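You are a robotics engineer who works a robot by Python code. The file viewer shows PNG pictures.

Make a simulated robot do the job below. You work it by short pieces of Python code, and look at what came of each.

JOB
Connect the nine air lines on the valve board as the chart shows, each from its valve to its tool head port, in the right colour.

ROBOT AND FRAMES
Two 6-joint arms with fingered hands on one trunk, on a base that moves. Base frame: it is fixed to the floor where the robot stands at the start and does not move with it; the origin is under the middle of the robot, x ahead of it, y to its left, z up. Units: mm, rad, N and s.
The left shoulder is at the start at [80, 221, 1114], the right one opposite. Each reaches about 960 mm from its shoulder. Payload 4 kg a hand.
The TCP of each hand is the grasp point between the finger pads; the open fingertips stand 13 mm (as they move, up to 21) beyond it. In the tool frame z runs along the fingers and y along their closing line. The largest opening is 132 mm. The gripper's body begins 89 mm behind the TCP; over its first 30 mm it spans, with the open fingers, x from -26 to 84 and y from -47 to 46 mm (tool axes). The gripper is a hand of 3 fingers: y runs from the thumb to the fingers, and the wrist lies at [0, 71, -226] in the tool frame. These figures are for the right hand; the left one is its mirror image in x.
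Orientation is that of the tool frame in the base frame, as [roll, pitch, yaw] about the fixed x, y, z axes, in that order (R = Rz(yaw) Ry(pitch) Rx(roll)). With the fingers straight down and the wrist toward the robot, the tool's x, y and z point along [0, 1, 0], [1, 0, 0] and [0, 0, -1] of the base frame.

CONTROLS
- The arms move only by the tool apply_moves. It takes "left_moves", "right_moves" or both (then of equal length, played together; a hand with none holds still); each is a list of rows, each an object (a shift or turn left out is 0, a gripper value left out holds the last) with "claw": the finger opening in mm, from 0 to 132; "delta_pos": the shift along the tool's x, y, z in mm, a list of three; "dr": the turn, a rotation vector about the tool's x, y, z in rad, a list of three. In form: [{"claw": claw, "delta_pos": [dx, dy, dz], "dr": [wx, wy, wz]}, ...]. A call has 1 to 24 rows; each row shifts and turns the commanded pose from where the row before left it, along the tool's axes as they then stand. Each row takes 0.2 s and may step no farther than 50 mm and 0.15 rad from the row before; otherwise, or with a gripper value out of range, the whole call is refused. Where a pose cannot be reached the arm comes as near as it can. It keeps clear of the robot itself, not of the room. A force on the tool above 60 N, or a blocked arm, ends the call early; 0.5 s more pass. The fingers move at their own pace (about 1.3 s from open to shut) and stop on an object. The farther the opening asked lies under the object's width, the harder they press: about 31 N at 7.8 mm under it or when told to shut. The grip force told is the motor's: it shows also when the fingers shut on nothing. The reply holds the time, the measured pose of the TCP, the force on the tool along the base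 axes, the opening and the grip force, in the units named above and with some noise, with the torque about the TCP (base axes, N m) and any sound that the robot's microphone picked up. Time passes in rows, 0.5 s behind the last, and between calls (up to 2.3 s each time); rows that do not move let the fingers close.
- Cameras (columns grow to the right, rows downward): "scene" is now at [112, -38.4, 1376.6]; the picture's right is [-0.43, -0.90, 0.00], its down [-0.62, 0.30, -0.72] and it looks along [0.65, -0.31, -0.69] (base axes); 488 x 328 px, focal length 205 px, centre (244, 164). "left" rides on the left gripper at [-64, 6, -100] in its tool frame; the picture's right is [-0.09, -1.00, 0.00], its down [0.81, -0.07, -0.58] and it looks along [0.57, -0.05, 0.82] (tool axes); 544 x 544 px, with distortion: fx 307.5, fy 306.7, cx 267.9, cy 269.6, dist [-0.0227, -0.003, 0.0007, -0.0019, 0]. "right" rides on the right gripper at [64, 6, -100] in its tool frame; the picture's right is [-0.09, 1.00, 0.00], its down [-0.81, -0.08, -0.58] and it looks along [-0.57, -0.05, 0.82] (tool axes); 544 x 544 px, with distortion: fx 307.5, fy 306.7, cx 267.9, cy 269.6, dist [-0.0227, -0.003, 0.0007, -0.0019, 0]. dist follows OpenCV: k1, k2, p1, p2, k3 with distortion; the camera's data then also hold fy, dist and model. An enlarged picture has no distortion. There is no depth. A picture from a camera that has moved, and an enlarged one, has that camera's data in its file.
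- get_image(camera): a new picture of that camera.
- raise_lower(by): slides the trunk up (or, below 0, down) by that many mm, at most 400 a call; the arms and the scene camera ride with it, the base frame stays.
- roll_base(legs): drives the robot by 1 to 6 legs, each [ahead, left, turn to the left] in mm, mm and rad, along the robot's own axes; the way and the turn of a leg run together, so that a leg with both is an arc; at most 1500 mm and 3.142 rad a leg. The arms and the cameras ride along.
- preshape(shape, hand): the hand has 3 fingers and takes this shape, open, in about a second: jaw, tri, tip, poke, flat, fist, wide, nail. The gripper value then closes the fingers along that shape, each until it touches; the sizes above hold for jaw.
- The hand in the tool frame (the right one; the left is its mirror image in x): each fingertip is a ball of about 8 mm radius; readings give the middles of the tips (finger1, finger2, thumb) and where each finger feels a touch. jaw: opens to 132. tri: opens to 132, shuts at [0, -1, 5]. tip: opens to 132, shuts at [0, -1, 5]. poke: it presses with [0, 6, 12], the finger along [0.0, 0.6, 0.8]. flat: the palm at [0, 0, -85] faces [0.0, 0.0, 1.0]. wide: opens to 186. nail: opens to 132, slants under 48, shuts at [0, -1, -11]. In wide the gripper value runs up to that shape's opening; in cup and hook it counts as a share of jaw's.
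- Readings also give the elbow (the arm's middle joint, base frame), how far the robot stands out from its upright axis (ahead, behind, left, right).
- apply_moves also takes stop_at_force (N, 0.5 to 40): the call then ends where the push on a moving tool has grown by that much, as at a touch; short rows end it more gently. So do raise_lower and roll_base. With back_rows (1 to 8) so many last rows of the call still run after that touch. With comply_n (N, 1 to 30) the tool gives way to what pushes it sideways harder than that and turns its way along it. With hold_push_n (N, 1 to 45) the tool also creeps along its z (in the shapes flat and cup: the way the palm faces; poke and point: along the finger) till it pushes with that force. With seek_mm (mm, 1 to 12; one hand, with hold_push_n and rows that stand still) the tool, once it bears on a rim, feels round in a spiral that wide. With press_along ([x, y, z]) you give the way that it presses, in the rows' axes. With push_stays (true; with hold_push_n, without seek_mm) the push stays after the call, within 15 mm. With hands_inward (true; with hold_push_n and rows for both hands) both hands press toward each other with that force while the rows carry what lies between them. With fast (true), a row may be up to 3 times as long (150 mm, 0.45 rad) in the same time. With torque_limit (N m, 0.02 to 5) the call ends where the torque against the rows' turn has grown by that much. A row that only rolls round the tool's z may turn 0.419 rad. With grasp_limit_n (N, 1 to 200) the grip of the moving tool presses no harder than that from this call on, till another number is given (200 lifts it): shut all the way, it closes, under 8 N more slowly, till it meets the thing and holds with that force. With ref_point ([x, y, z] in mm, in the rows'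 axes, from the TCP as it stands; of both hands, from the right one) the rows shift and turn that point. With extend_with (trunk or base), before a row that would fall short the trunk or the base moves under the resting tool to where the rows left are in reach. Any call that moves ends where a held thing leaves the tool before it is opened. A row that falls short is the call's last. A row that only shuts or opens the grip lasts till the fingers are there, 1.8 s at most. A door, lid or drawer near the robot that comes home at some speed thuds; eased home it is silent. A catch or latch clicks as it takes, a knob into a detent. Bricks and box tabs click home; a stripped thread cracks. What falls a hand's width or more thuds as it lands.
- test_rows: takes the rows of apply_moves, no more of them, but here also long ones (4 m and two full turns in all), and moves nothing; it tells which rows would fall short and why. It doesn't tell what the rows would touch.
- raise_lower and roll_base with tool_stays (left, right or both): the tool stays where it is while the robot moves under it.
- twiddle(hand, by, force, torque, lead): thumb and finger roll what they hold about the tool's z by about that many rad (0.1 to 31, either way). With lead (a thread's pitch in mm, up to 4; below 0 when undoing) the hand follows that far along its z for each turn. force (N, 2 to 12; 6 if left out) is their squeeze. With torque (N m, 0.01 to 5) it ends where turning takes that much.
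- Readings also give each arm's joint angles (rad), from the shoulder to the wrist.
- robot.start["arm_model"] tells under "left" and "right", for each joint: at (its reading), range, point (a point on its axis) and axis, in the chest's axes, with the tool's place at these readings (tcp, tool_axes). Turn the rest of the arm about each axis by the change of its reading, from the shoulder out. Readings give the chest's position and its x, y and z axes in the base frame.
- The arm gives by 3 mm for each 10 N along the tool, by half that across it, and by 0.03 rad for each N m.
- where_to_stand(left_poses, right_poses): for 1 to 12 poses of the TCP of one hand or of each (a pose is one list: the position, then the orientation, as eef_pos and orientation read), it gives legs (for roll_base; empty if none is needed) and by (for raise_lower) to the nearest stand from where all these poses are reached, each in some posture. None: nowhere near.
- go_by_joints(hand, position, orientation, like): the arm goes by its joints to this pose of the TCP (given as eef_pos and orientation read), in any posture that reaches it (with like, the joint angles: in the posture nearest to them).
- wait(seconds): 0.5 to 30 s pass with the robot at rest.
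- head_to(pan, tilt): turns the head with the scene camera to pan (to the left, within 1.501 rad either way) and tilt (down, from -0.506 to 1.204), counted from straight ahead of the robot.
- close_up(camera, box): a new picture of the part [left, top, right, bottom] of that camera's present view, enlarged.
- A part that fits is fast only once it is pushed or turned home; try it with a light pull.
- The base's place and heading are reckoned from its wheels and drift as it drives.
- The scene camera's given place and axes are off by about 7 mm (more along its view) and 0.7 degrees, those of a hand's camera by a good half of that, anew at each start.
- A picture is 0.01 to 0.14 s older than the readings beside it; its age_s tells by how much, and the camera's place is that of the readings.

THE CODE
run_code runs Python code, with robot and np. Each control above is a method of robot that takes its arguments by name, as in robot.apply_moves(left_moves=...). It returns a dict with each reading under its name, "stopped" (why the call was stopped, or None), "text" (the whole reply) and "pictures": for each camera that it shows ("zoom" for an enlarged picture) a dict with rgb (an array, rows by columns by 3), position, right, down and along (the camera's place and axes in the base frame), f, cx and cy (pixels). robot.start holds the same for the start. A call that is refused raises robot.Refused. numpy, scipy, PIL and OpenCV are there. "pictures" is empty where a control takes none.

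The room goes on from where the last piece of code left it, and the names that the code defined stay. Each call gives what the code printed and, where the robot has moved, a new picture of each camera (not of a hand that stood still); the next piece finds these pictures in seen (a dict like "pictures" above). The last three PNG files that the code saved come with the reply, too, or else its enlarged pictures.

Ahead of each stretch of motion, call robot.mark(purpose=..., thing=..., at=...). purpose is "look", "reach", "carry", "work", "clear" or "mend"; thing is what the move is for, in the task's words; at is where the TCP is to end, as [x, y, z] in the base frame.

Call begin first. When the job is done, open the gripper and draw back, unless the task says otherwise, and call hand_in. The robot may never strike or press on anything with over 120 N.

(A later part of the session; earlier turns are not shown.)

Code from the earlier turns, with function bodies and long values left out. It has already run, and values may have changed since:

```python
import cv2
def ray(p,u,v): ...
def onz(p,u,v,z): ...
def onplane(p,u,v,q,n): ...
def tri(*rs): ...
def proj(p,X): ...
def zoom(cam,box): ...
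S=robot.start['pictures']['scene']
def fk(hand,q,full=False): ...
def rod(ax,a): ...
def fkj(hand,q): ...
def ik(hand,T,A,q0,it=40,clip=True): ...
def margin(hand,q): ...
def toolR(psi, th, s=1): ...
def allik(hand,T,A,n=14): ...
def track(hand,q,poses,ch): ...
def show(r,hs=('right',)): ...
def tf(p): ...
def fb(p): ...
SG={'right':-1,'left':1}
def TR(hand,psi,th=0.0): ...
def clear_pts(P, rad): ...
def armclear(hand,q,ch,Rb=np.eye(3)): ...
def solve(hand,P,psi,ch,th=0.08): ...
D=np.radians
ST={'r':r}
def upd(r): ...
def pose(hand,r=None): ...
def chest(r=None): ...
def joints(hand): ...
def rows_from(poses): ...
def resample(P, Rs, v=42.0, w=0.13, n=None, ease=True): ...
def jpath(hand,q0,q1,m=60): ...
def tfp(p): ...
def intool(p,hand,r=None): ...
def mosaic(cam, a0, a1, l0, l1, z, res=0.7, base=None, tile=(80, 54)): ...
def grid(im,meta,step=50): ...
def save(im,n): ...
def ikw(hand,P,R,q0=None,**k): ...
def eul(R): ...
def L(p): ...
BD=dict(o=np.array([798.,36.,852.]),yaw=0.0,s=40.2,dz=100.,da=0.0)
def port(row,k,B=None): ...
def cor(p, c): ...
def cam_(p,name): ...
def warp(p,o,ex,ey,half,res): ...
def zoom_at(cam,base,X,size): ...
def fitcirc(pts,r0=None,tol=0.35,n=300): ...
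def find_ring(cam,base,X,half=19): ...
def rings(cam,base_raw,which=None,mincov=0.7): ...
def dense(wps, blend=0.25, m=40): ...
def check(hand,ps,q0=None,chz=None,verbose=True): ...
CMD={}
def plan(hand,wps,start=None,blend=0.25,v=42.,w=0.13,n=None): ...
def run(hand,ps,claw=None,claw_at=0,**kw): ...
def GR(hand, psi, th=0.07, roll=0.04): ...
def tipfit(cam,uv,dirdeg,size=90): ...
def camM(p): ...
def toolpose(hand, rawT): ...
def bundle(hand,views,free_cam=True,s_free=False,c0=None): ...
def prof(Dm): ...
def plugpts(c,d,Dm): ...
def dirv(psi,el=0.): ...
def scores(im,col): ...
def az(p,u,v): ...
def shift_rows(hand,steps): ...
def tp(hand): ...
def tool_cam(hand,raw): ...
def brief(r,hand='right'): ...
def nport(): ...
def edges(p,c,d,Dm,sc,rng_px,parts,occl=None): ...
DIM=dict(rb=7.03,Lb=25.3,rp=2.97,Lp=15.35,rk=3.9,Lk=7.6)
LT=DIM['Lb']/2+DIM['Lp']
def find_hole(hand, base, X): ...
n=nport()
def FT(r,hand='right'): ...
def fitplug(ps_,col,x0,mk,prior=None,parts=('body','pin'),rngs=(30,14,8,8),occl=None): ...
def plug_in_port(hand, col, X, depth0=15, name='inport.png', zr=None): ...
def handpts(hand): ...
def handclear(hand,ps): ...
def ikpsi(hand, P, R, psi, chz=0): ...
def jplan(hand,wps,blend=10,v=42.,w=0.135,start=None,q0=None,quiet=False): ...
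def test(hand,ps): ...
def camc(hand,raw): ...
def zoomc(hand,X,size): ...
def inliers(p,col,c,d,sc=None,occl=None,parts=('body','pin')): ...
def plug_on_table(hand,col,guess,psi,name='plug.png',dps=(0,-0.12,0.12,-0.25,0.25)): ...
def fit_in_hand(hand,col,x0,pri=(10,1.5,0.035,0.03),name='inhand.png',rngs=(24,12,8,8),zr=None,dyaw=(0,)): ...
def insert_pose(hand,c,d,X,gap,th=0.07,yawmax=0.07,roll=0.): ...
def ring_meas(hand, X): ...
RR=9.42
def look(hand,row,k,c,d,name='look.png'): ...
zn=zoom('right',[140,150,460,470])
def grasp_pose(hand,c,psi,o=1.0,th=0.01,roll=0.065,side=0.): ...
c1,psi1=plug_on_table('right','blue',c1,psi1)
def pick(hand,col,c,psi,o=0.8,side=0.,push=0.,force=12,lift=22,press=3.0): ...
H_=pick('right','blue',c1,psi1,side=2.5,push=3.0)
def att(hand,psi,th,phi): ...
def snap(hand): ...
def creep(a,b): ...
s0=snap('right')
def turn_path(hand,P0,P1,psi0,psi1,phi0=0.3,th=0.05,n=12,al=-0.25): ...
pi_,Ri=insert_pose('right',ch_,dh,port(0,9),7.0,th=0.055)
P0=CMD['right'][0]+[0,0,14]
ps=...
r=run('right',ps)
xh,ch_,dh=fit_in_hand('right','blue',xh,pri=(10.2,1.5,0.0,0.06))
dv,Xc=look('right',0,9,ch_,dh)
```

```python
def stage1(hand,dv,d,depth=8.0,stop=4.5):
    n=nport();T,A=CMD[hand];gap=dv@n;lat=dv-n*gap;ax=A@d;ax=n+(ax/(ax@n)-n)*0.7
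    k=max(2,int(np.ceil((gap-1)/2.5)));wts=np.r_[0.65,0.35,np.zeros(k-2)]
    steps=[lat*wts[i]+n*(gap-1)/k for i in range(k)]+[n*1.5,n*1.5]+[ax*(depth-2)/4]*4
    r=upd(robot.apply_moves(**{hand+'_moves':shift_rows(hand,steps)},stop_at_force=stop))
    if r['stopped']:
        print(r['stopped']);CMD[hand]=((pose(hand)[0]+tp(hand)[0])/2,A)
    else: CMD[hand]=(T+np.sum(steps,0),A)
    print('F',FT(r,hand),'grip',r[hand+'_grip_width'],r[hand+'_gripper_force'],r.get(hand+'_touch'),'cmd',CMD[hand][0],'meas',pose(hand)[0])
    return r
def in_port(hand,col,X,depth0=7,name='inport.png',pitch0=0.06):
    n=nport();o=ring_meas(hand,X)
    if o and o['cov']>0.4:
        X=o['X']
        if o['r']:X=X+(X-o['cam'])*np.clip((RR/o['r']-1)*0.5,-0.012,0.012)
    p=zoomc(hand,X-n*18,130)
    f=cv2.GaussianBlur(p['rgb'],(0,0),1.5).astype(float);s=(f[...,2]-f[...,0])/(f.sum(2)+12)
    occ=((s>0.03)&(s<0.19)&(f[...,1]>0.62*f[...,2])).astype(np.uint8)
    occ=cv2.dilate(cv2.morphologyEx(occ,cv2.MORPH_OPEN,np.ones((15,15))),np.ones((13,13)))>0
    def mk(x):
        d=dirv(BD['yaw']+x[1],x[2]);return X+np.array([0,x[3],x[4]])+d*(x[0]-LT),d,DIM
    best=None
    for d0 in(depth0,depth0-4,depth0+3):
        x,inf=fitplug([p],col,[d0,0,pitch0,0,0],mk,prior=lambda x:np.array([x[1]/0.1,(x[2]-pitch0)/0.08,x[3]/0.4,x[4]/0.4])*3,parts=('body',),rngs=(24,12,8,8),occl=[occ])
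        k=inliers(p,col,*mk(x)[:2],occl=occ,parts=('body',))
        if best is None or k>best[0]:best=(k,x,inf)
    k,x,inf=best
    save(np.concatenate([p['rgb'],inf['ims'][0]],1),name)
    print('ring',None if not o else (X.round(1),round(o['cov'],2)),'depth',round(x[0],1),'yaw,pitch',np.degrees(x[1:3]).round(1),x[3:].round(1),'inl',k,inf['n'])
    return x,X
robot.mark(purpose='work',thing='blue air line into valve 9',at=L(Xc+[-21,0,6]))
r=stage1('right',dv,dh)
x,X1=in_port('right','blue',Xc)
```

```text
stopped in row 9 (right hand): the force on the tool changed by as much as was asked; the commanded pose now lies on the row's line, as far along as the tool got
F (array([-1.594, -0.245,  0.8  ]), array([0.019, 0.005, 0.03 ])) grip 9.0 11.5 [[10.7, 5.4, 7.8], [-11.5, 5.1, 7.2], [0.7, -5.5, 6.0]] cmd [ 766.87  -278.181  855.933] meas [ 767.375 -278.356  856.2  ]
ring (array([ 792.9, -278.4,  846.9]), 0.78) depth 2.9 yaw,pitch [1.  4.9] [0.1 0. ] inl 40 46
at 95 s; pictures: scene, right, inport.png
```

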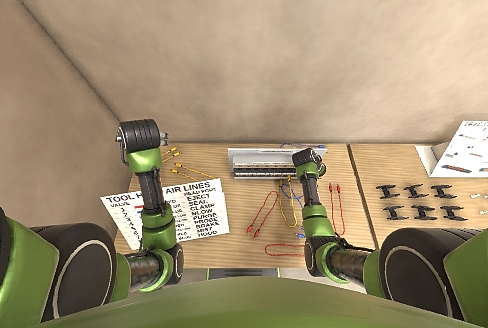

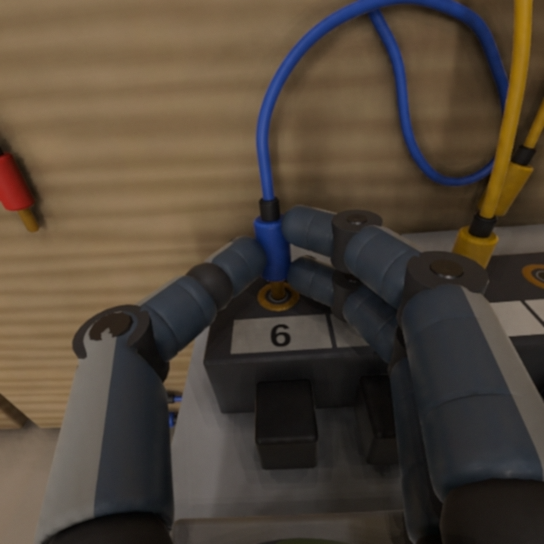

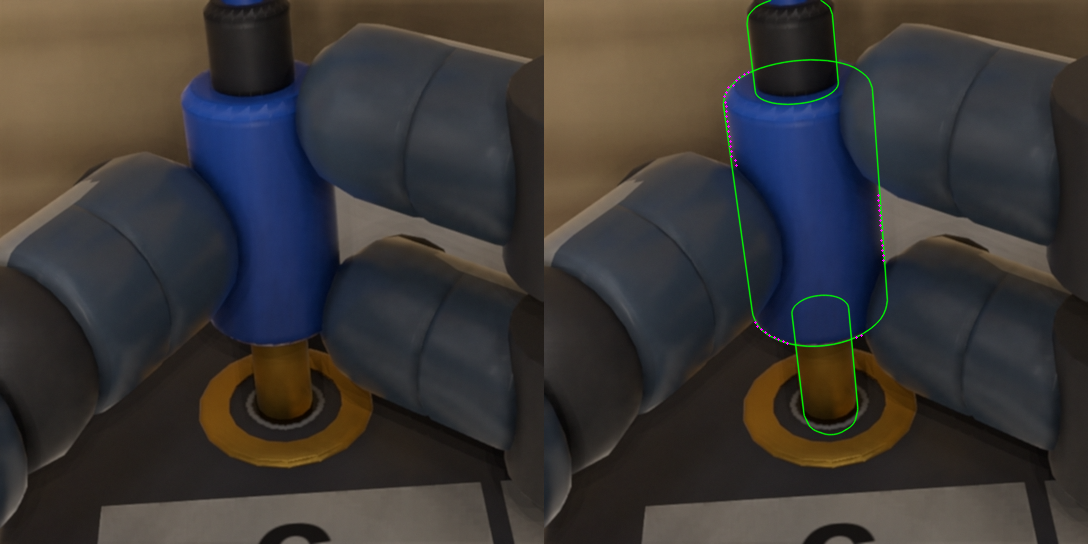

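```python
steps=[n*1.2+[0,0,0.7],n*1.2+[0,0,0.5],n*1.2,n*1.2,n*1.2,n*1.0]
T,A=CMD['right']
r=upd(robot.apply_moves(right_moves=shift_rows('right',steps),stop_at_force=6))
CMD['right']=((pose('right')[0]+tp('right')[0])/2,A) if r['stopped'] else (T+np.sum(steps,0),A)
brief(r);print(FT(r),CMD['right'][0],pose('right')[0])
x,X1=in_port('right','blue',Xc)
```

```text
clock: 97.0
right_wrist_force: [-6.2, 1.6, 3.2]
right_ft_torque: [-0.11, -0.24, 0.01]
right_grip_width: 5.6
right_gripper_force: 5.0
right_fingertips: [[11.5, 7.0, 3.8], [-12.3, 6.7, 4.0], [-0.7, -8.3, 2.6]]
right_touch: [-, [-15.0, 4.3, 7.0], [-0.9, -4.1, 8.9]]
right_joint angles: [0.014, 0.056, 0.0, 1.438, -0.705, -1.445, -1.501]
(array([-6.401, -0.157,  3.2  ]), array([-0.04 , -0.261,  0.01 ])) [ 773.869 -278.11   857.133] [ 772.102 -276.7    858.6  ]
ring (array([ 792.7, -277.9,  845.8]), 0.28) depth 3.9 yaw,pitch [ 1.6 11.3] [ 0.1 -0.2] inl 33 57
at 97 s; pictures: scene, right, inport.png
```

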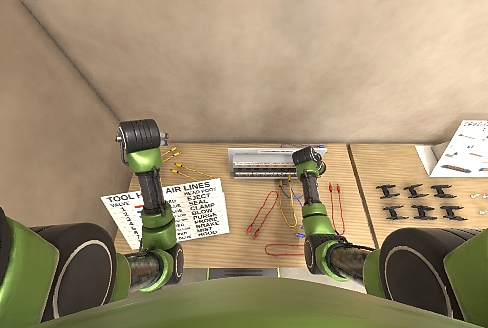

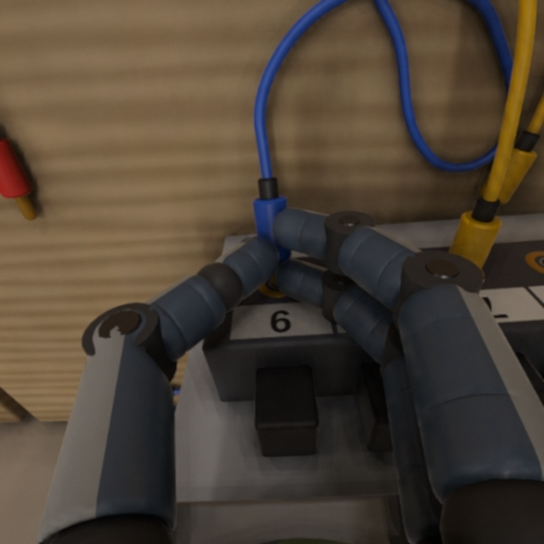

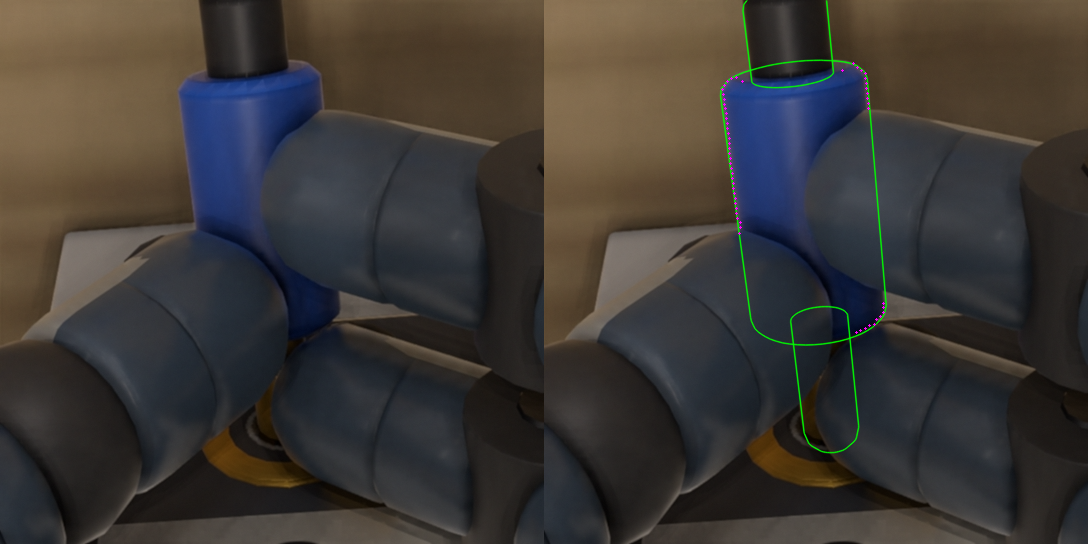

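```python
robot.mark(purpose='mend',thing='blue air line at valve 9: grip at its middle',at=L(Xc+[-33,0,3]))
rows=shift_rows('right',[-n*3,-n*4,-n*3]);rows[0]['claw']=24
r=upd(robot.apply_moves(right_moves=rows+[{},{}]));brief(r)
CMD['right']=((pose('right')[0]+tp('right')[0])/2,A);print(CMD['right'][0])
x,X1=in_port('right','blue',Xc,depth0=4,pitch0=0.2)
q_,_,_=tool_cam('right',zn)
for n_,uv,x_ in [('f1 tip',(330,163),12),('f1 j2 cap',(456,131),21.5),('f2 tip',(330,252),-12),('th tip',(138,226),0),('th j2',(58,278),0)]:
    print(n_,onplane(q_,*uv,[x_,0,0],X1*0+[1,0,0]))
```

```text
clock: 98.3
right_wrist_force: [-0.9, 0.4, -0.2]
right_mean force: [0.32, -0.02, -0.33]
right_ft_torque: [-0.01, 0.01, -0.04]
right_grip_width: 24.9
right_gripper_force: 0.2
right_fingertips: [[11.8, 18.9, 5.1], [-11.2, 18.9, 4.6], [-0.2, -21.8, 4.3]]
right_joint angles: [0.014, 0.033, 0.0, 1.463, -0.703, -1.449, -1.506]
[ 764.2   -278.891  855.96 ]
ring (array([ 792.7, -278.8,  846.1]), 1.0) depth 4.0 yaw,pitch [ 0.  11.5] [0. 0.] inl 0 0
f1 tip [ 12.     20.368 -11.819]
f1 j2 cap [ 21.5    39.506 -20.428]
f2 tip [-12.     21.473 -10.393]
th tip [  0.    -19.667 -11.441]
th j2 [  0.    -33.262 -26.081]
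at 98 s; pictures: scene, right, inport.png
```

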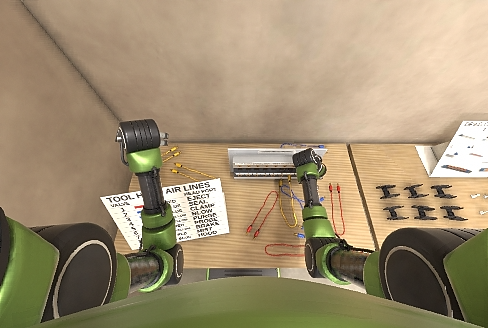

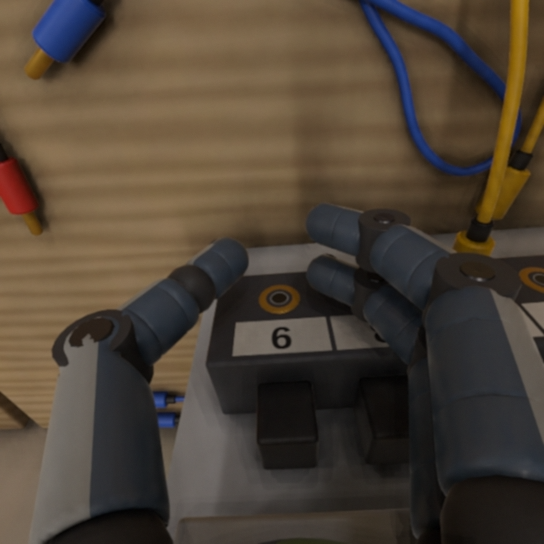

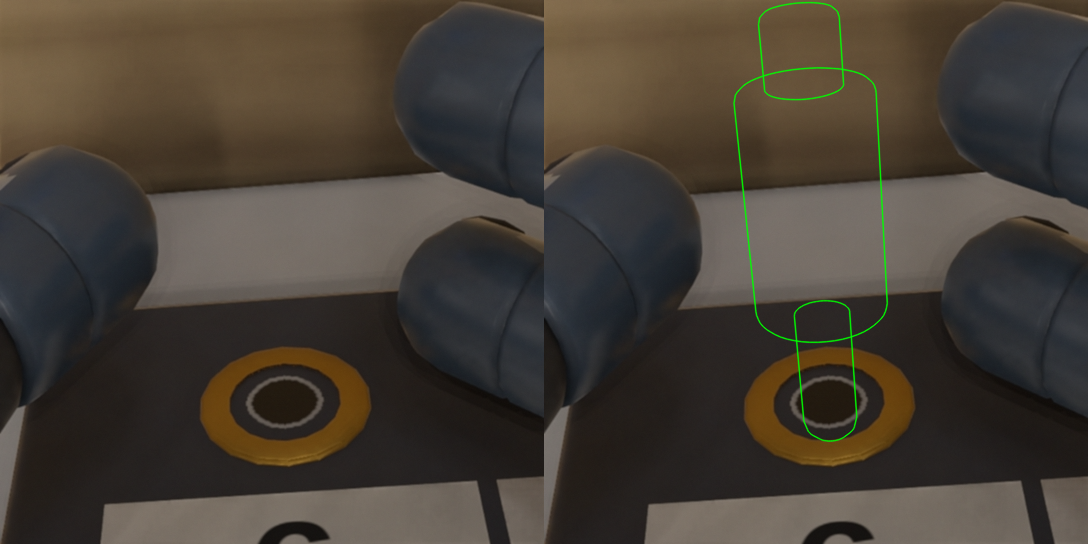

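```python
M1,m1=mosaic('scene',400,860,-500,60,812,res=0.6)
save(grid(M1,m1),'top1.png')
M2,m2=mosaic('right',640,800,-440,-160,804,res=0.4,tile=(150,150))
save(grid(M2,m2),'top2.png')
for n_,uv,x_ in [('f1 j1 cap',(525,272),23),('th j1 cap',(40,350),12)]:
    print(n_,onplane(tool_cam('right',dict(zn,**{'f':307.5,'cx':267.9,'cy':269.6}))[0],*uv,[x_,0,0],np.array([1.,0,0])))
```

```text
f1 j1 cap [ 23.     51.99  -46.317]
th j1 cap [ 12.    -56.487 -48.559]
at 98 s; pictures: top1.png, top2.png
```

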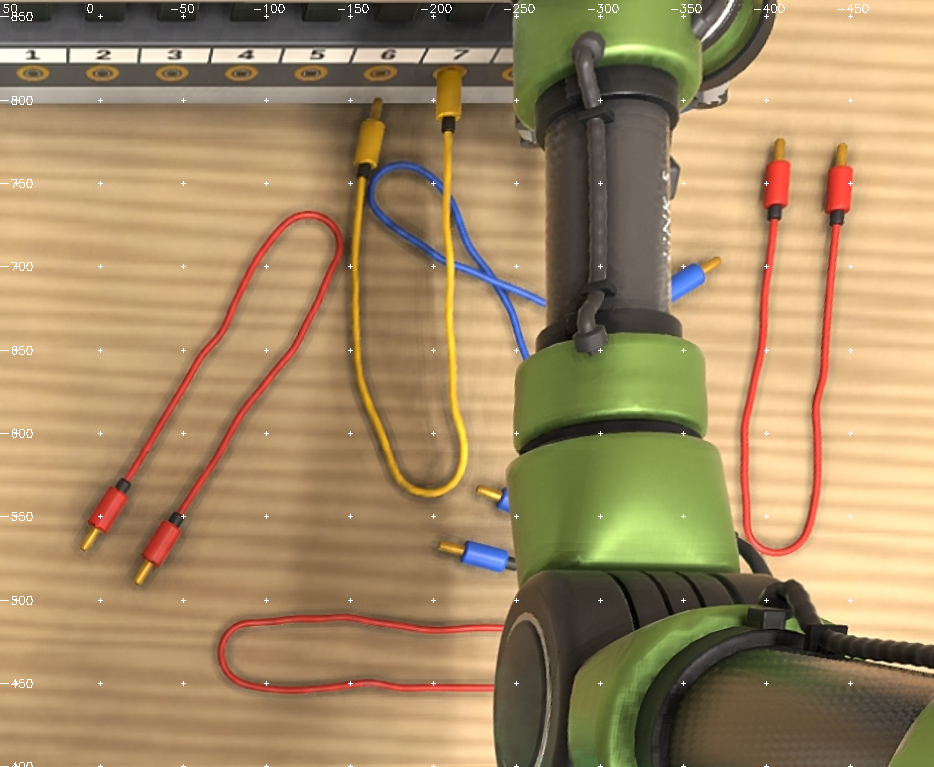

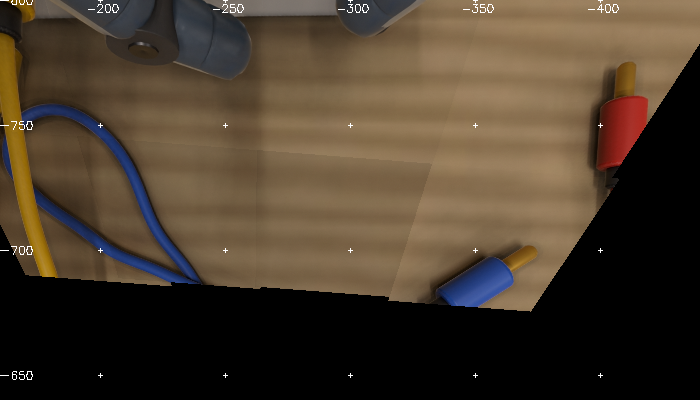

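```python
pt=intool(S,'right',robot.start)
im=cv2.resize(S['rgb'],None,fx=3,fy=3,interpolation=cv2.INTER_CUBIC)
for z in(-89,-119,-138,-150,-172):
    q=proj(pt,[[26,y,z] for y in(-47,46)]+[[-26,y,z] for y in(46,-47)])*3+1
    cv2.polylines(im,[q.astype(np.int32)],True,(255,0,0),1);cv2.putText(im,str(z),tuple(int(v) for v in q[0]),0,0.5,(255,255,0),1)
save(im[:600,750:],'hand.png')
hz=zoom('scene',[270,130,350,184]);hz2=zoom('scene',[105,105,195,165])
```

```text
at 98 s; pictures: hand.png
```

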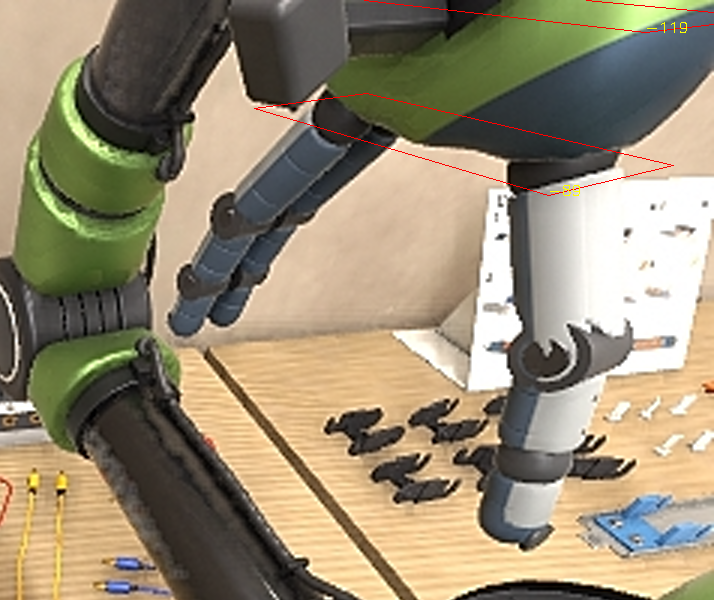

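View /workdir/runs/start0

```text
146M	/workdir/runs/start0
828K	/workdir/runs/start0/fit.png
480K	/workdir/runs/start0/hand.png
132K	/workdir/runs/start0/hole.png
584K	/workdir/runs/start0/inhand.png
572K	/workdir/runs/start0/inhand0.png
308K	/workdir/runs/start0/inport.png
320K	/workdir/runs/start0/inport0.png
316K	/workdir/runs/start0/look.png
4.0K	/workdir/runs/start0/now.json
99M	/workdir/runs/start0/pics
4.0K	/workdir/runs/start0/pics/000_left.json
296K	/workdir/runs/start0/pics/000_left.png
4.0K	/workdir/runs/start0/pics/000_right.json
360K	/workdir/runs/start0/pics/000_right.png
4.0K	/workdir/runs/start0/pics/000_scene.json
260K	/workdir/runs/start0/pics/000_scene.png
4.0K	/workdir/runs/start0/pics/001_left.json
300K	/workdir/runs/start0/pics/001_left.png
4.0K	/workdir/runs/start0/pics/001_right.json
352K	/workdir/runs/start0/pics/001_right.png
4.0K	/workdir/runs/start0/pics/001_scene.json
260K	/workdir/runs/start0/pics/001_scene.png
4.0K	/workdir/runs/start0/pics/002_zoom.json
256K	/workdir/runs/start0/pics/002_zoom.png
4.0K	/workdir/runs/start0/pics/003_zoom.json
224K	/workdir/runs/start0/pics/003_zoom.png
4.0K	/workdir/runs/start0/pics/004_zoom.json
236K	/workdir/runs/start0/pics/004_zoom.png
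4.0K	/workdir/runs/start0/pics/005_zoom.json
304K	/workdir/runs/start0/pics/005_zoom.png
4.0K	/workdir/runs/start0/pics/006_zoom.json
204K	/workdir/runs/start0/pics/006_zoom.png
4.0K	/workdir/runs/start0/pics/007_zoom.json
244K	/workdir/runs/start0/pics/007_zoom.png
4.0K	/workdir/runs/start0/pics/008_zoom.json
216K	/workdir/runs/start0/pics/008_zoom.png
4.0K	/workdir/runs/start0/pics/009_zoom.json
340K	/workdir/runs/start0/pics/009_zoom.png
4.0K	/workdir/runs/start0/pics/010_zoom.json
320K	/workdir/runs/start0/pics/010_zoom.png
4.0K	/workdir/runs/start0/pics/013_left.json
296K	/workdir/runs/start0/pics/013_left.png
4.0K	/workdir/runs/start0/pics/013_right.json
356K	/workdir/runs/start0/pics/013_right.png
4.0K	/workdir/runs/start0/pics/013_scene.json
256K	/workdir/runs/start0/pics/013_scene.png
4.0K	/workdir/runs/start0/pics/014_zoom.json
232K	/workdir/runs/start0/pics/014_zoom.png
4.0K	/workdir/runs/start0/pics/015_zoom.json
256K	/workdir/runs/start0/pics/015_zoom.png
4.0K	/workdir/runs/start0/pics/016_zoom.json
208K	/workdir/runs/start0/pics/016_zoom.png
4.0K	/workdir/runs/start0/pics/017_zoom.json
340K	/workdir/runs/start0/pics/017_zoom.png
4.0K	/workdir/runs/start0/pics/018_zoom.json
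188K	/workdir/runs/start0/pics/018_zoom.png
4.0K	/workdir/runs/start0/pics/020_left.json
296K	/workdir/runs/start0/pics/020_left.png
4.0K	/workdir/runs/start0/pics/020_right.json
364K	/workdir/runs/start0/pics/020_right.png
4.0K	/workdir/runs/start0/pics/020_scene.json
256K	/workdir/runs/start0/pics/020_scene.png
4.0K	/workdir/runs/start0/pics/021_left.json
300K	/workdir/runs/start0/pics/021_left.png
4.0K	/workdir/runs/start0/pics/022_zoom.json
204K	/workdir/runs/start0/pics/022_zoom.png
4.0K	/workdir/runs/start0/pics/023_zoom.json
252K	/workdir/runs/start0/pics/023_zoom.png
4.0K	/workdir/runs/start0/pics/024_zoom.json
200K	/workdir/runs/start0/pics/024_zoom.png
4.0K	/workdir/runs/start0/pics/026_left.json
292K	/workdir/runs/start0/pics/026_left.png
4.0K	/workdir/runs/start0/pics/026_right.json
360K	/workdir/runs/start0/pics/026_right.png
4.0K	/workdir/runs/start0/pics/026_scene.json
256K	/workdir/runs/start0/pics/026_scene.png
4.0K	/workdir/runs/start0/pics/028_left.json
296K	/workdir/runs/start0/pics/028_left.png
4.0K	/workdir/runs/start0/pics/028_right.json
364K	/workdir/runs/start0/pics/028_right.png
4.0K	/workdir/runs/start0/pics/028_scene.json
256K	/workdir/runs/start0/pics/028_scene.png
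4.0K	/workdir/runs/start0/pics/031_left.json
332K	/workdir/runs/start0/pics/031_left.png
4.0K	/workdir/runs/start0/pics/031_right.json
360K	/workdir/runs/start0/pics/031_right.png
4.0K	/workdir/runs/start0/pics/031_scene.json
256K	/workdir/runs/start0/pics/031_scene.png
4.0K	/workdir/runs/start0/pics/032_zoom.json
344K	/workdir/runs/start0/pics/032_zoom.png
4.0K	/workdir/runs/start0/pics/033_zoom.json
328K	/workdir/runs/start0/pics/033_zoom.png
4.0K	/workdir/runs/start0/pics/034_zoom.json
208K	/workdir/runs/start0/pics/034_zoom.png
4.0K	/workdir/runs/start0/pics/037_left.json
312K	/workdir/runs/start0/pics/037_left.png
4.0K	/workdir/runs/start0/pics/037_right.json
348K	/workdir/runs/start0/pics/037_right.png
4.0K	/workdir/runs/start0/pics/037_scene.json
240K	/workdir/runs/start0/pics/037_scene.png
4.0K	/workdir/runs/start0/pics/038_scene.json
240K	/workdir/runs/start0/pics/038_scene.png
4.0K	/workdir/runs/start0/pics/039_zoom.json
204K	/workdir/runs/start0/pics/039_zoom.png
4.0K	/workdir/runs/start0/pics/040_zoom.json
216K	/workdir/runs/start0/pics/040_zoom.png
4.0K	/workdir/runs/start0/pics/041_zoom.json
176K	/workdir/runs/start0/pics/041_zoom.png
4.0K	/workdir/runs/start0/pics/042_zoom.json
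212K	/workdir/runs/start0/pics/042_zoom.png
4.0K	/workdir/runs/start0/pics/043_zoom.json
220K	/workdir/runs/start0/pics/043_zoom.png
4.0K	/workdir/runs/start0/pics/044_zoom.json
184K	/workdir/runs/start0/pics/044_zoom.png
4.0K	/workdir/runs/start0/pics/045_zoom.json
192K	/workdir/runs/start0/pics/045_zoom.png
4.0K	/workdir/runs/start0/pics/046_zoom.json
188K	/workdir/runs/start0/pics/046_zoom.png
4.0K	/workdir/runs/start0/pics/047_scene.json
240K	/workdir/runs/start0/pics/047_scene.png
4.0K	/workdir/runs/start0/pics/048_zoom.json
224K	/workdir/runs/start0/pics/048_zoom.png
4.0K	/workdir/runs/start0/pics/049_zoom.json
232K	/workdir/runs/start0/pics/049_zoom.png
4.0K	/workdir/runs/start0/pics/050_zoom.json
200K	/workdir/runs/start0/pics/050_zoom.png
4.0K	/workdir/runs/start0/pics/051_zoom.json
228K	/workdir/runs/start0/pics/051_zoom.png
4.0K	/workdir/runs/start0/pics/053_left.json
316K	/workdir/runs/start0/pics/053_left.png
4.0K	/workdir/runs/start0/pics/053_right.json
320K	/workdir/runs/start0/pics/053_right.png
4.0K	/workdir/runs/start0/pics/053_scene.json
236K	/workdir/runs/start0/pics/053_scene.png
4.0K	/workdir/runs/start0/pics/054_zoom.json
320K	/workdir/runs/start0/pics/054_zoom.png
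4.0K	/workdir/runs/start0/pics/055_zoom.json
300K	/workdir/runs/start0/pics/055_zoom.png
4.0K	/workdir/runs/start0/pics/056_zoom.json
300K	/workdir/runs/start0/pics/056_zoom.png
4.0K	/workdir/runs/start0/pics/057_zoom.json
304K	/workdir/runs/start0/pics/057_zoom.png
4.0K	/workdir/runs/start0/pics/058_zoom.json
300K	/workdir/runs/start0/pics/058_zoom.png
4.0K	/workdir/runs/start0/pics/059_zoom.json
296K	/workdir/runs/start0/pics/059_zoom.png
4.0K	/workdir/runs/start0/pics/060_zoom.json
296K	/workdir/runs/start0/pics/060_zoom.png
4.0K	/workdir/runs/start0/pics/061_zoom.json
296K	/workdir/runs/start0/pics/061_zoom.png
4.0K	/workdir/runs/start0/pics/062_zoom.json
296K	/workdir/runs/start0/pics/062_zoom.png
4.0K	/workdir/runs/start0/pics/063_zoom.json
296K	/workdir/runs/start0/pics/063_zoom.png
4.0K	/workdir/runs/start0/pics/064_zoom.json
296K	/workdir/runs/start0/pics/064_zoom.png
4.0K	/workdir/runs/start0/pics/065_zoom.json
292K	/workdir/runs/start0/pics/065_zoom.png
4.0K	/workdir/runs/start0/pics/066_zoom.json
304K	/workdir/runs/start0/pics/066_zoom.png
4.0K	/workdir/runs/start0/pics/067_zoom.json
300K	/workdir/runs/start0/pics/067_zoom.png
4.0K	/workdir/runs/start0/pics/068_zoom.json
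300K	/workdir/runs/start0/pics/068_zoom.png
4.0K	/workdir/runs/start0/pics/069_zoom.json
300K	/workdir/runs/start0/pics/069_zoom.png
4.0K	/workdir/runs/start0/pics/070_zoom.json
300K	/workdir/runs/start0/pics/070_zoom.png
4.0K	/workdir/runs/start0/pics/071_zoom.json
300K	/workdir/runs/start0/pics/071_zoom.png
4.0K	/workdir/runs/start0/pics/072_zoom.json
300K	/workdir/runs/start0/pics/072_zoom.png
4.0K	/workdir/runs/start0/pics/073_zoom.json
296K	/workdir/runs/start0/pics/073_zoom.png
4.0K	/workdir/runs/start0/pics/074_right.json
320K	/workdir/runs/start0/pics/074_right.png
4.0K	/workdir/runs/start0/pics/075_right.json
320K	/workdir/runs/start0/pics/075_right.png
4.0K	/workdir/runs/start0/pics/076_right.json
320K	/workdir/runs/start0/pics/076_right.png
< truncated lines 182-517 >
4.0K	/workdir/runs/start0/pics/230_scene.json
232K	/workdir/runs/start0/pics/230_scene.png
4.0K	/workdir/runs/start0/pics/231_zoom.json
304K	/workdir/runs/start0/pics/231_zoom.png
4.0K	/workdir/runs/start0/pics/232_zoom.json
292K	/workdir/runs/start0/pics/232_zoom.png
4.0K	/workdir/runs/start0/pics/234_left.json
308K	/workdir/runs/start0/pics/234_left.png
4.0K	/workdir/runs/start0/pics/234_right.json
324K	/workdir/runs/start0/pics/234_right.png
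4.0K	/workdir/runs/start0/pics/234_scene.json
232K	/workdir/runs/start0/pics/234_scene.png
4.0K	/workdir/runs/start0/pics/236_zoom.json
304K	/workdir/runs/start0/pics/236_zoom.png
4.0K	/workdir/runs/start0/pics/237_zoom.json
292K	/workdir/runs/start0/pics/237_zoom.png
4.0K	/workdir/runs/start0/pics/238_left.json
312K	/workdir/runs/start0/pics/238_left.png
4.0K	/workdir/runs/start0/pics/238_right.json
340K	/workdir/runs/start0/pics/238_right.png
4.0K	/workdir/runs/start0/pics/238_scene.json
232K	/workdir/runs/start0/pics/238_scene.png
4.0K	/workdir/runs/start0/pics/241_right.json
336K	/workdir/runs/start0/pics/241_right.png
4.0K	/workdir/runs/start0/pics/242_zoom.json
336K	/workdir/runs/start0/pics/242_zoom.png
4.0K	/workdir/runs/start0/pics/243_left.json
316K	/workdir/runs/start0/pics/243_left.png
4.0K	/workdir/runs/start0/pics/243_right.json
340K	/workdir/runs/start0/pics/243_right.png
4.0K	/workdir/runs/start0/pics/243_scene.json
232K	/workdir/runs/start0/pics/243_scene.png
4.0K	/workdir/runs/start0/pics/244_right.json
336K	/workdir/runs/start0/pics/244_right.png
4.0K	/workdir/runs/start0/pics/245_right.json
336K	/workdir/runs/start0/pics/245_right.png
4.0K	/workdir/runs/start0/pics/246_zoom.json
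284K	/workdir/runs/start0/pics/246_zoom.png
4.0K	/workdir/runs/start0/pics/249_right.json
328K	/workdir/runs/start0/pics/249_right.png
4.0K	/workdir/runs/start0/pics/250_zoom.json
296K	/workdir/runs/start0/pics/250_zoom.png
4.0K	/workdir/runs/start0/pics/251_left.json
316K	/workdir/runs/start0/pics/251_left.png
4.0K	/workdir/runs/start0/pics/251_right.json
328K	/workdir/runs/start0/pics/251_right.png
4.0K	/workdir/runs/start0/pics/251_scene.json
232K	/workdir/runs/start0/pics/251_scene.png
4.0K	/workdir/runs/start0/pics/252_right.json
328K	/workdir/runs/start0/pics/252_right.png
4.0K	/workdir/runs/start0/pics/256_zoom.json
312K	/workdir/runs/start0/pics/256_zoom.png
4.0K	/workdir/runs/start0/pics/257_zoom.json
288K	/workdir/runs/start0/pics/257_zoom.png
4.0K	/workdir/runs/start0/pics/259_zoom.json
304K	/workdir/runs/start0/pics/259_zoom.png
4.0K	/workdir/runs/start0/pics/260_zoom.json
288K	/workdir/runs/start0/pics/260_zoom.png
4.0K	/workdir/runs/start0/pics/261_left.json
308K	/workdir/runs/start0/pics/261_left.png
4.0K	/workdir/runs/start0/pics/261_right.json
324K	/workdir/runs/start0/pics/261_right.png
4.0K	/workdir/runs/start0/pics/261_scene.json
232K	/workdir/runs/start0/pics/261_scene.png
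4.0K	/workdir/runs/start0/pics/262_zoom.json
304K	/workdir/runs/start0/pics/262_zoom.png
4.0K	/workdir/runs/start0/pics/265_zoom.json
312K	/workdir/runs/start0/pics/265_zoom.png
4.0K	/workdir/runs/start0/pics/266_right.json
324K	/workdir/runs/start0/pics/266_right.png
4.0K	/workdir/runs/start0/pics/267_zoom.json
296K	/workdir/runs/start0/pics/267_zoom.png
4.0K	/workdir/runs/start0/pics/268_right.json
324K	/workdir/runs/start0/pics/268_right.png
4.0K	/workdir/runs/start0/pics/269_zoom.json
304K	/workdir/runs/start0/pics/269_zoom.png
4.0K	/workdir/runs/start0/pics/270_left.json
312K	/workdir/runs/start0/pics/270_left.png
4.0K	/workdir/runs/start0/pics/270_right.json
328K	/workdir/runs/start0/pics/270_right.png
4.0K	/workdir/runs/start0/pics/270_scene.json
236K	/workdir/runs/start0/pics/270_scene.png
4.0K	/workdir/runs/start0/pics/271_zoom.json
304K	/workdir/runs/start0/pics/271_zoom.png
4.0K	/workdir/runs/start0/pics/272_zoom.json
308K	/workdir/runs/start0/pics/272_zoom.png
4.0K	/workdir/runs/start0/pics/273_right.json
324K	/workdir/runs/start0/pics/273_right.png
4.0K	/workdir/runs/start0/pics/274_zoom.json
292K	/workdir/runs/start0/pics/274_zoom.png
4.0K	/workdir/runs/start0/pics/275_right.json
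324K	/workdir/runs/start0/pics/275_right.png
4.0K	/workdir/runs/start0/pics/276_zoom.json
300K	/workdir/runs/start0/pics/276_zoom.png
4.0K	/workdir/runs/start0/pics/278_right.json
320K	/workdir/runs/start0/pics/278_right.png
4.0K	/workdir/runs/start0/pics/279_right.json
324K	/workdir/runs/start0/pics/279_right.png
4.0K	/workdir/runs/start0/pics/280_zoom.json
300K	/workdir/runs/start0/pics/280_zoom.png
4.0K	/workdir/runs/start0/pics/281_right.json
324K	/workdir/runs/start0/pics/281_right.png
4.0K	/workdir/runs/start0/pics/282_zoom.json
312K	/workdir/runs/start0/pics/282_zoom.png
4.0K	/workdir/runs/start0/pics/283_left.json
312K	/workdir/runs/start0/pics/283_left.png
4.0K	/workdir/runs/start0/pics/283_right.json
324K	/workdir/runs/start0/pics/283_right.png
4.0K	/workdir/runs/start0/pics/283_scene.json
236K	/workdir/runs/start0/pics/283_scene.png
4.0K	/workdir/runs/start0/pics/285_right.json
320K	/workdir/runs/start0/pics/285_right.png
4.0K	/workdir/runs/start0/pics/286_zoom.json
308K	/workdir/runs/start0/pics/286_zoom.png
4.0K	/workdir/runs/start0/pics/287_right.json
320K	/workdir/runs/start0/pics/287_right.png
4.0K	/workdir/runs/start0/pics/288_zoom.json
304K	/workdir/runs/start0/pics/288_zoom.png
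4.0K	/workdir/runs/start0/pics/289_left.json
312K	/workdir/runs/start0/pics/289_left.png
4.0K	/workdir/runs/start0/pics/289_right.json
320K	/workdir/runs/start0/pics/289_right.png
4.0K	/workdir/runs/start0/pics/289_scene.json
236K	/workdir/runs/start0/pics/289_scene.png
4.0K	/workdir/runs/start0/pics/291_right.json
324K	/workdir/runs/start0/pics/291_right.png
4.0K	/workdir/runs/start0/pics/292_right.json
324K	/workdir/runs/start0/pics/292_right.png
4.0K	/workdir/runs/start0/pics/293_zoom.json
292K	/workdir/runs/start0/pics/293_zoom.png
4.0K	/workdir/runs/start0/pics/294_right.json
320K	/workdir/runs/start0/pics/294_right.png
4.0K	/workdir/runs/start0/pics/295_zoom.json
296K	/workdir/runs/start0/pics/295_zoom.png
4.0K	/workdir/runs/start0/pics/296_left.json
312K	/workdir/runs/start0/pics/296_left.png
4.0K	/workdir/runs/start0/pics/296_right.json
324K	/workdir/runs/start0/pics/296_right.png
4.0K	/workdir/runs/start0/pics/296_scene.json
236K	/workdir/runs/start0/pics/296_scene.png
4.0K	/workdir/runs/start0/pics/297_scene.json
236K	/workdir/runs/start0/pics/297_scene.png
4.0K	/workdir/runs/start0/pics/298_zoom.json
224K	/workdir/runs/start0/pics/298_zoom.png
4.0K	/workdir/runs/start0/pics/299_zoom.json
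208K	/workdir/runs/start0/pics/299_zoom.png
4.0K	/workdir/runs/start0/pics/300_zoom.json
216K	/workdir/runs/start0/pics/300_zoom.png
4.0K	/workdir/runs/start0/pics/301_zoom.json
220K	/workdir/runs/start0/pics/301_zoom.png
4.0K	/workdir/runs/start0/pics/302_right.json
328K	/workdir/runs/start0/pics/302_right.png
4.0K	/workdir/runs/start0/pics/303_zoom.json
292K	/workdir/runs/start0/pics/303_zoom.png
4.0K	/workdir/runs/start0/pics/304_zoom.json
288K	/workdir/runs/start0/pics/304_zoom.png
4.0K	/workdir/runs/start0/pics/305_zoom.json
268K	/workdir/runs/start0/pics/305_zoom.png
4.0K	/workdir/runs/start0/pics/306_zoom.json
288K	/workdir/runs/start0/pics/306_zoom.png
4.0K	/workdir/runs/start0/pics/307_zoom.json
296K	/workdir/runs/start0/pics/307_zoom.png
4.0K	/workdir/runs/start0/pics/308_zoom.json
300K	/workdir/runs/start0/pics/308_zoom.png
4.0K	/workdir/runs/start0/pics/309_zoom.json
308K	/workdir/runs/start0/pics/309_zoom.png
4.0K	/workdir/runs/start0/pics/310_zoom.json
312K	/workdir/runs/start0/pics/310_zoom.png
4.0K	/workdir/runs/start0/pics/311_zoom.json
216K	/workdir/runs/start0/pics/311_zoom.png
4.0K	/workdir/runs/start0/pics/312_zoom.json
200K	/workdir/runs/start0/pics/312_zoom.png
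280K	/workdir/runs/start0/plug.png
0	/workdir/runs/start0/printed.txt
204K	/workdir/runs/start0/rings.png
80K	/workdir/runs/start0/sc.png
568K	/workdir/runs/start0/snap.png
808K	/workdir/runs/start0/tips.png
764K	/workdir/runs/start0/top1.png
204K	/workdir/runs/start0/top2.png
```

```python
def grasp_pose(hand,c,psi,o=8.0,th=0.06,roll=0.02,side=0.):
    R=GR(hand,psi,th,roll);p=c-dirv(psi)*o-R@np.array([0,-0.3+side,-7.0]);p[2]=798.5
    return p,R
c1=np.array([686,-350,803.8]);psi1=D(-60)
pg,Rg=grasp_pose('right',c1,psi1)
robot.mark(purpose='mend',thing='blue air line, first plug (dropped)',at=L(pg))
ps=jplan('right',[(CMD['right'][0]+[-25,-8,6],CMD['right'][1]),(pg+[0,0,45],Rg,psi1)])
if ST['info']['margin']>0.02 and test('right',ps):
    r=run('right',ps);r=upd(robot.preshape(shape='nail',hand='right'))
    c1,psi1=plug_on_table('right','blue',c1,psi1)
```

```text
rows 10 margin 0.11 err 0.1 arm {'wall': 210, 'board': -5, 'chart': 274, 'table': 155} hand {'table': 32, 'wall': 240, 'chart': 343, 'board': 20} end q [ 0.26  0.03  1.43 -0.52 -1.9  -0.82]
every row is in reach
plug [ 685.145 -350.647] -57.5 inl 112 of 115 0.23
at 102 s; pictures: scene, right, plug.png
```

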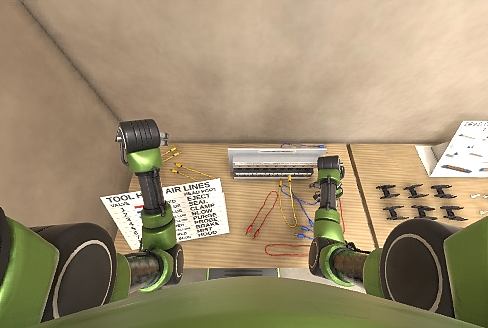

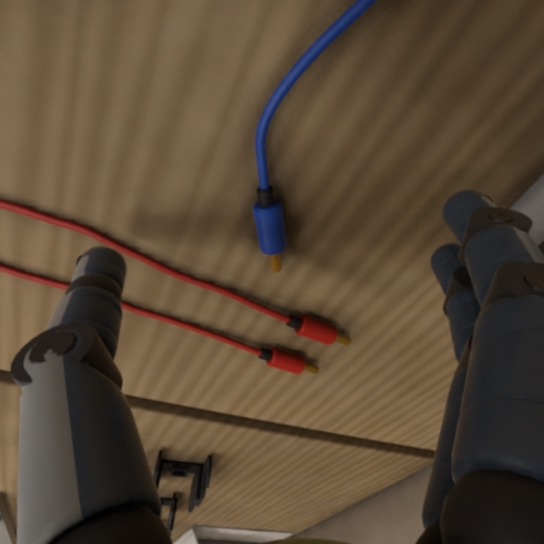

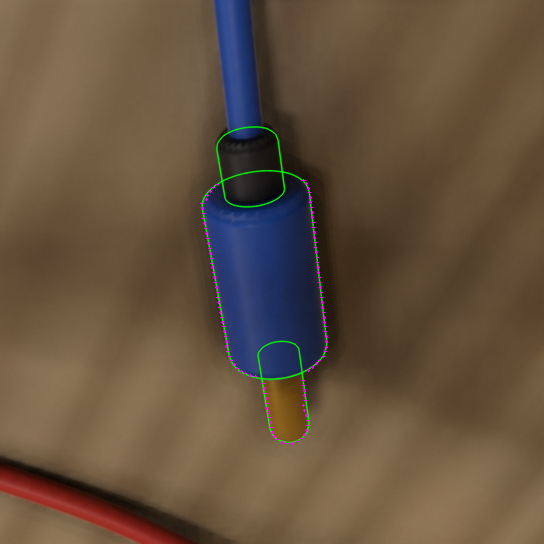

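```python
pg,Rg=grasp_pose('right',c1,psi1)
ps=plan('right',[(pg+[0,0,26],Rg)],n=8);r=run('right',ps,claw=24);brief(r)
ps=plan('right',[(pg+[0,0,4],Rg)],v=10);r=run('right',ps);brief(r)
r=upd(robot.apply_moves(right_moves=[{}]*5,hold_push_n=3));brief(r);print(pose('right')[0],tp('right')[0])
s0=snap('right')
```

```text
clock: 103.9
right_wrist_force: [0.3, 0.1, 0.1]
right_ft_torque: [-0.02, 0.01, -0.02]
right_grip_width: 25.3
right_gripper_force: 0.0
right_fingertips: [[11.4, 19.7, -11.0], [-12.2, 20.5, -11.6], [-0.3, -19.9, -12.5]]
right_joint angles: [0.253, 0.03, 0.0, 1.375, -0.527, -1.833, -0.822]
clock: 105.2
right_wrist_force: [0.5, -0.1, 0.8]
right_ft_torque: [0.01, -0.02, 0.01]
right_grip_width: 24.2
right_gripper_force: 0.0
right_fingertips: [[11.4, 19.7, -11.0], [-12.2, 20.5, -11.6], [-0.4, -20.4, -12.4]]
right_joint angles: [0.253, 0.051, 0.0, 1.286, -0.518, -1.773, -0.787]
clock: 106.6
right_wrist_force: [-0.7, 0.4, 2.0]
right_mean force: [-0.16, -0.07, 0.11]
right_ft_torque: [0.0, 0.06, -0.01]
right_grip_width: 24.6
right_gripper_force: 0.2
right_fingertips: [[11.4, 19.7, -11.0], [-12.2, 20.5, -11.6], [-0.4, -20.4, -12.4]]
right_touch: [-, -, [5.2, -20.0, -1.5]]
right_joint angles: [0.253, 0.056, 0.0, 1.265, -0.518, -1.761, -0.78]
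[ 681.713 -344.192  800.1  ] [ 681.215 -344.11   798.426]
at 107 s; pictures: scene, right, 323_zoom.png
```

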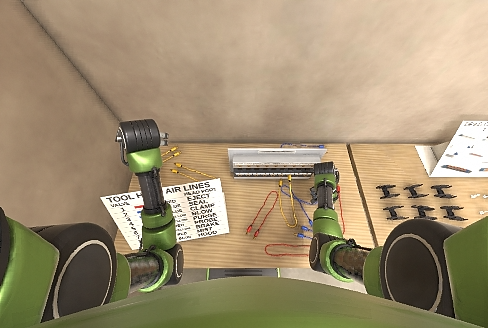

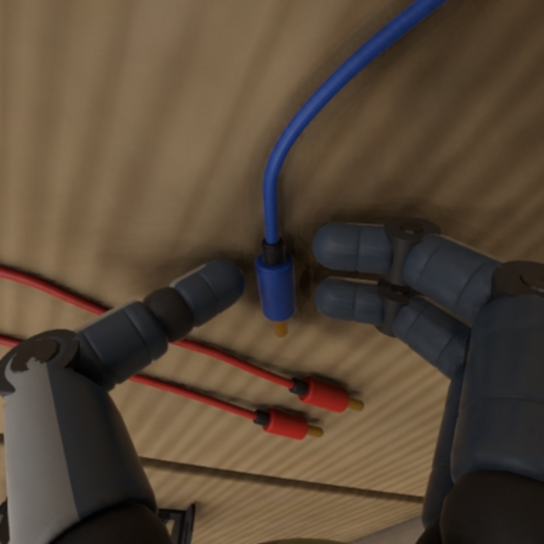

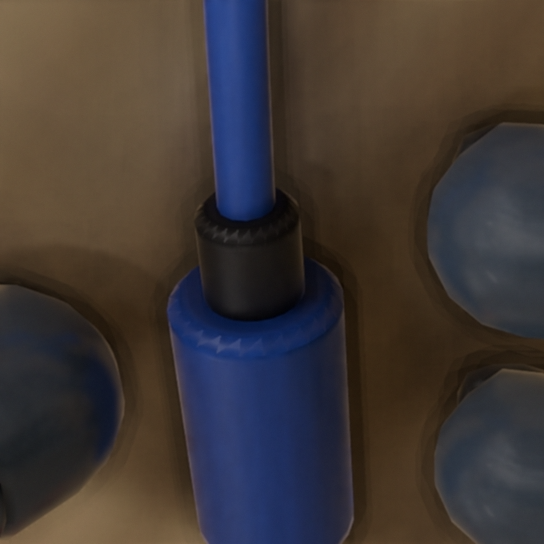

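```python
SHAPE={'right':'nail','left':'jaw'}
def fit_in_hand(hand,col,x0,pri=(10,1.5,0.035,0.03),name='inhand.png',rngs=(24,12,8,8),dyaw=(0,)):
    sg=SG[hand];base=tool_cam(hand,robot.get_image(camera=hand)['pictures'][hand])[0]
    mk=lambda x:(x[:3],np.array([sg*np.cos(x[3])*np.cos(x[4]),np.sin(x[3])*np.cos(x[4]),np.sin(x[4])]),DIM)
    c,d,_=mk(np.array(x0,float))
    zs=[zoom_at(hand,base,c-d*3,96),zoom_at(hand,base,c+d*15,96)]
    qs=[tool_cam(hand,z)[0] for z in zs];occ=[]
    for z in zs:
        f=cv2.GaussianBlur(z['rgb'],(0,0),1.5).astype(float);s=(f[...,2]-f[...,0])/(f.sum(2)+12)
        o=((s>0.02)&(s<0.2)&(f[...,1]>0.62*f[...,2])).astype(np.uint8)
        occ.append(cv2.dilate(cv2.morphologyEx(o,cv2.MORPH_OPEN,np.ones((21,21))),np.ones((25,25)))>0)
    best=None
    for dy in dyaw:
        x,inf=fitplug(qs,col,np.array(x0,float)+[0,0,0,dy,0],mk,prior=lambda x:np.array([(x[2]-pri[0])/pri[1],(x[4]-pri[2])/pri[3]])*4,rngs=rngs,occl=occ)
        k=sum(inliers(q,col,*mk(x)[:2],occl=o) for q,o in zip(qs,occ))
        if best is None or k>best[0]:best=(k,x,inf)
    k,x,inf=best
    save(np.concatenate(inf['ims'],1),name);c,d,_=mk(x);ST['inl']=k
    print('in hand',x[:3].round(1),'yaw',round(np.degrees(x[3]),1),'el',round(np.degrees(x[4]),1),'tip',(c+d*LT).round(1),'inl',k,'of',inf['n'],inf['med'])
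    return x,c,d
xa,_,_=fit_in_hand('right','blue',[-8,0,-5,0,0.06],pri=(-5,3,0.06,0.01),name='inhand0.png')
r=upd(robot.apply_moves(right_moves=[{'claw':0},{},{}],grasp_limit_n=6,hold_push_n=3));brief(r);print(pose('right')[0],tp('right')[0])
xb,_,_=fit_in_hand('right','blue',xa,pri=(xa[2],3,0.06,0.03),dyaw=(0,-0.06,0.06))
```

```text
in hand [-7.8 -0.5 -5.2] yaw -0.0 el 3.4 tip [-35.8  -0.5  -3.5] inl 99 of 143 0.6
clock: 109.2
right_wrist_force: [0.8, 0.0, 2.2]
right_mean force: [0.23, 0.04, 2.92]
right_ft_torque: [-0.01, 0.03, 0.01]
right_grip_width: 8.9
right_gripper_force: 5.9
right_fingertips: [[11.3, 11.8, -10.8], [-12.1, 12.6, -10.7], [0.2, -11.8, -13.2]]
right_touch: [[12.0, 5.0, -10.2], [-10.9, 7.0, -9.9], [-0.7, -5.9, -9.8]]
right_joint angles: [0.255, 0.058, 0.0, 1.26, -0.518, -1.756, -0.778]
[ 681.99  -342.969  798.7  ] [ 682.286 -343.337  797.514]
in hand [-7.9  1.2 -6. ] yaw -2.4 el 3.0 tip [-35.9   0.   -4.5] inl 81 of 140 1.39
at 109 s; pictures: scene, right, inhand0.png, inhand.png
```

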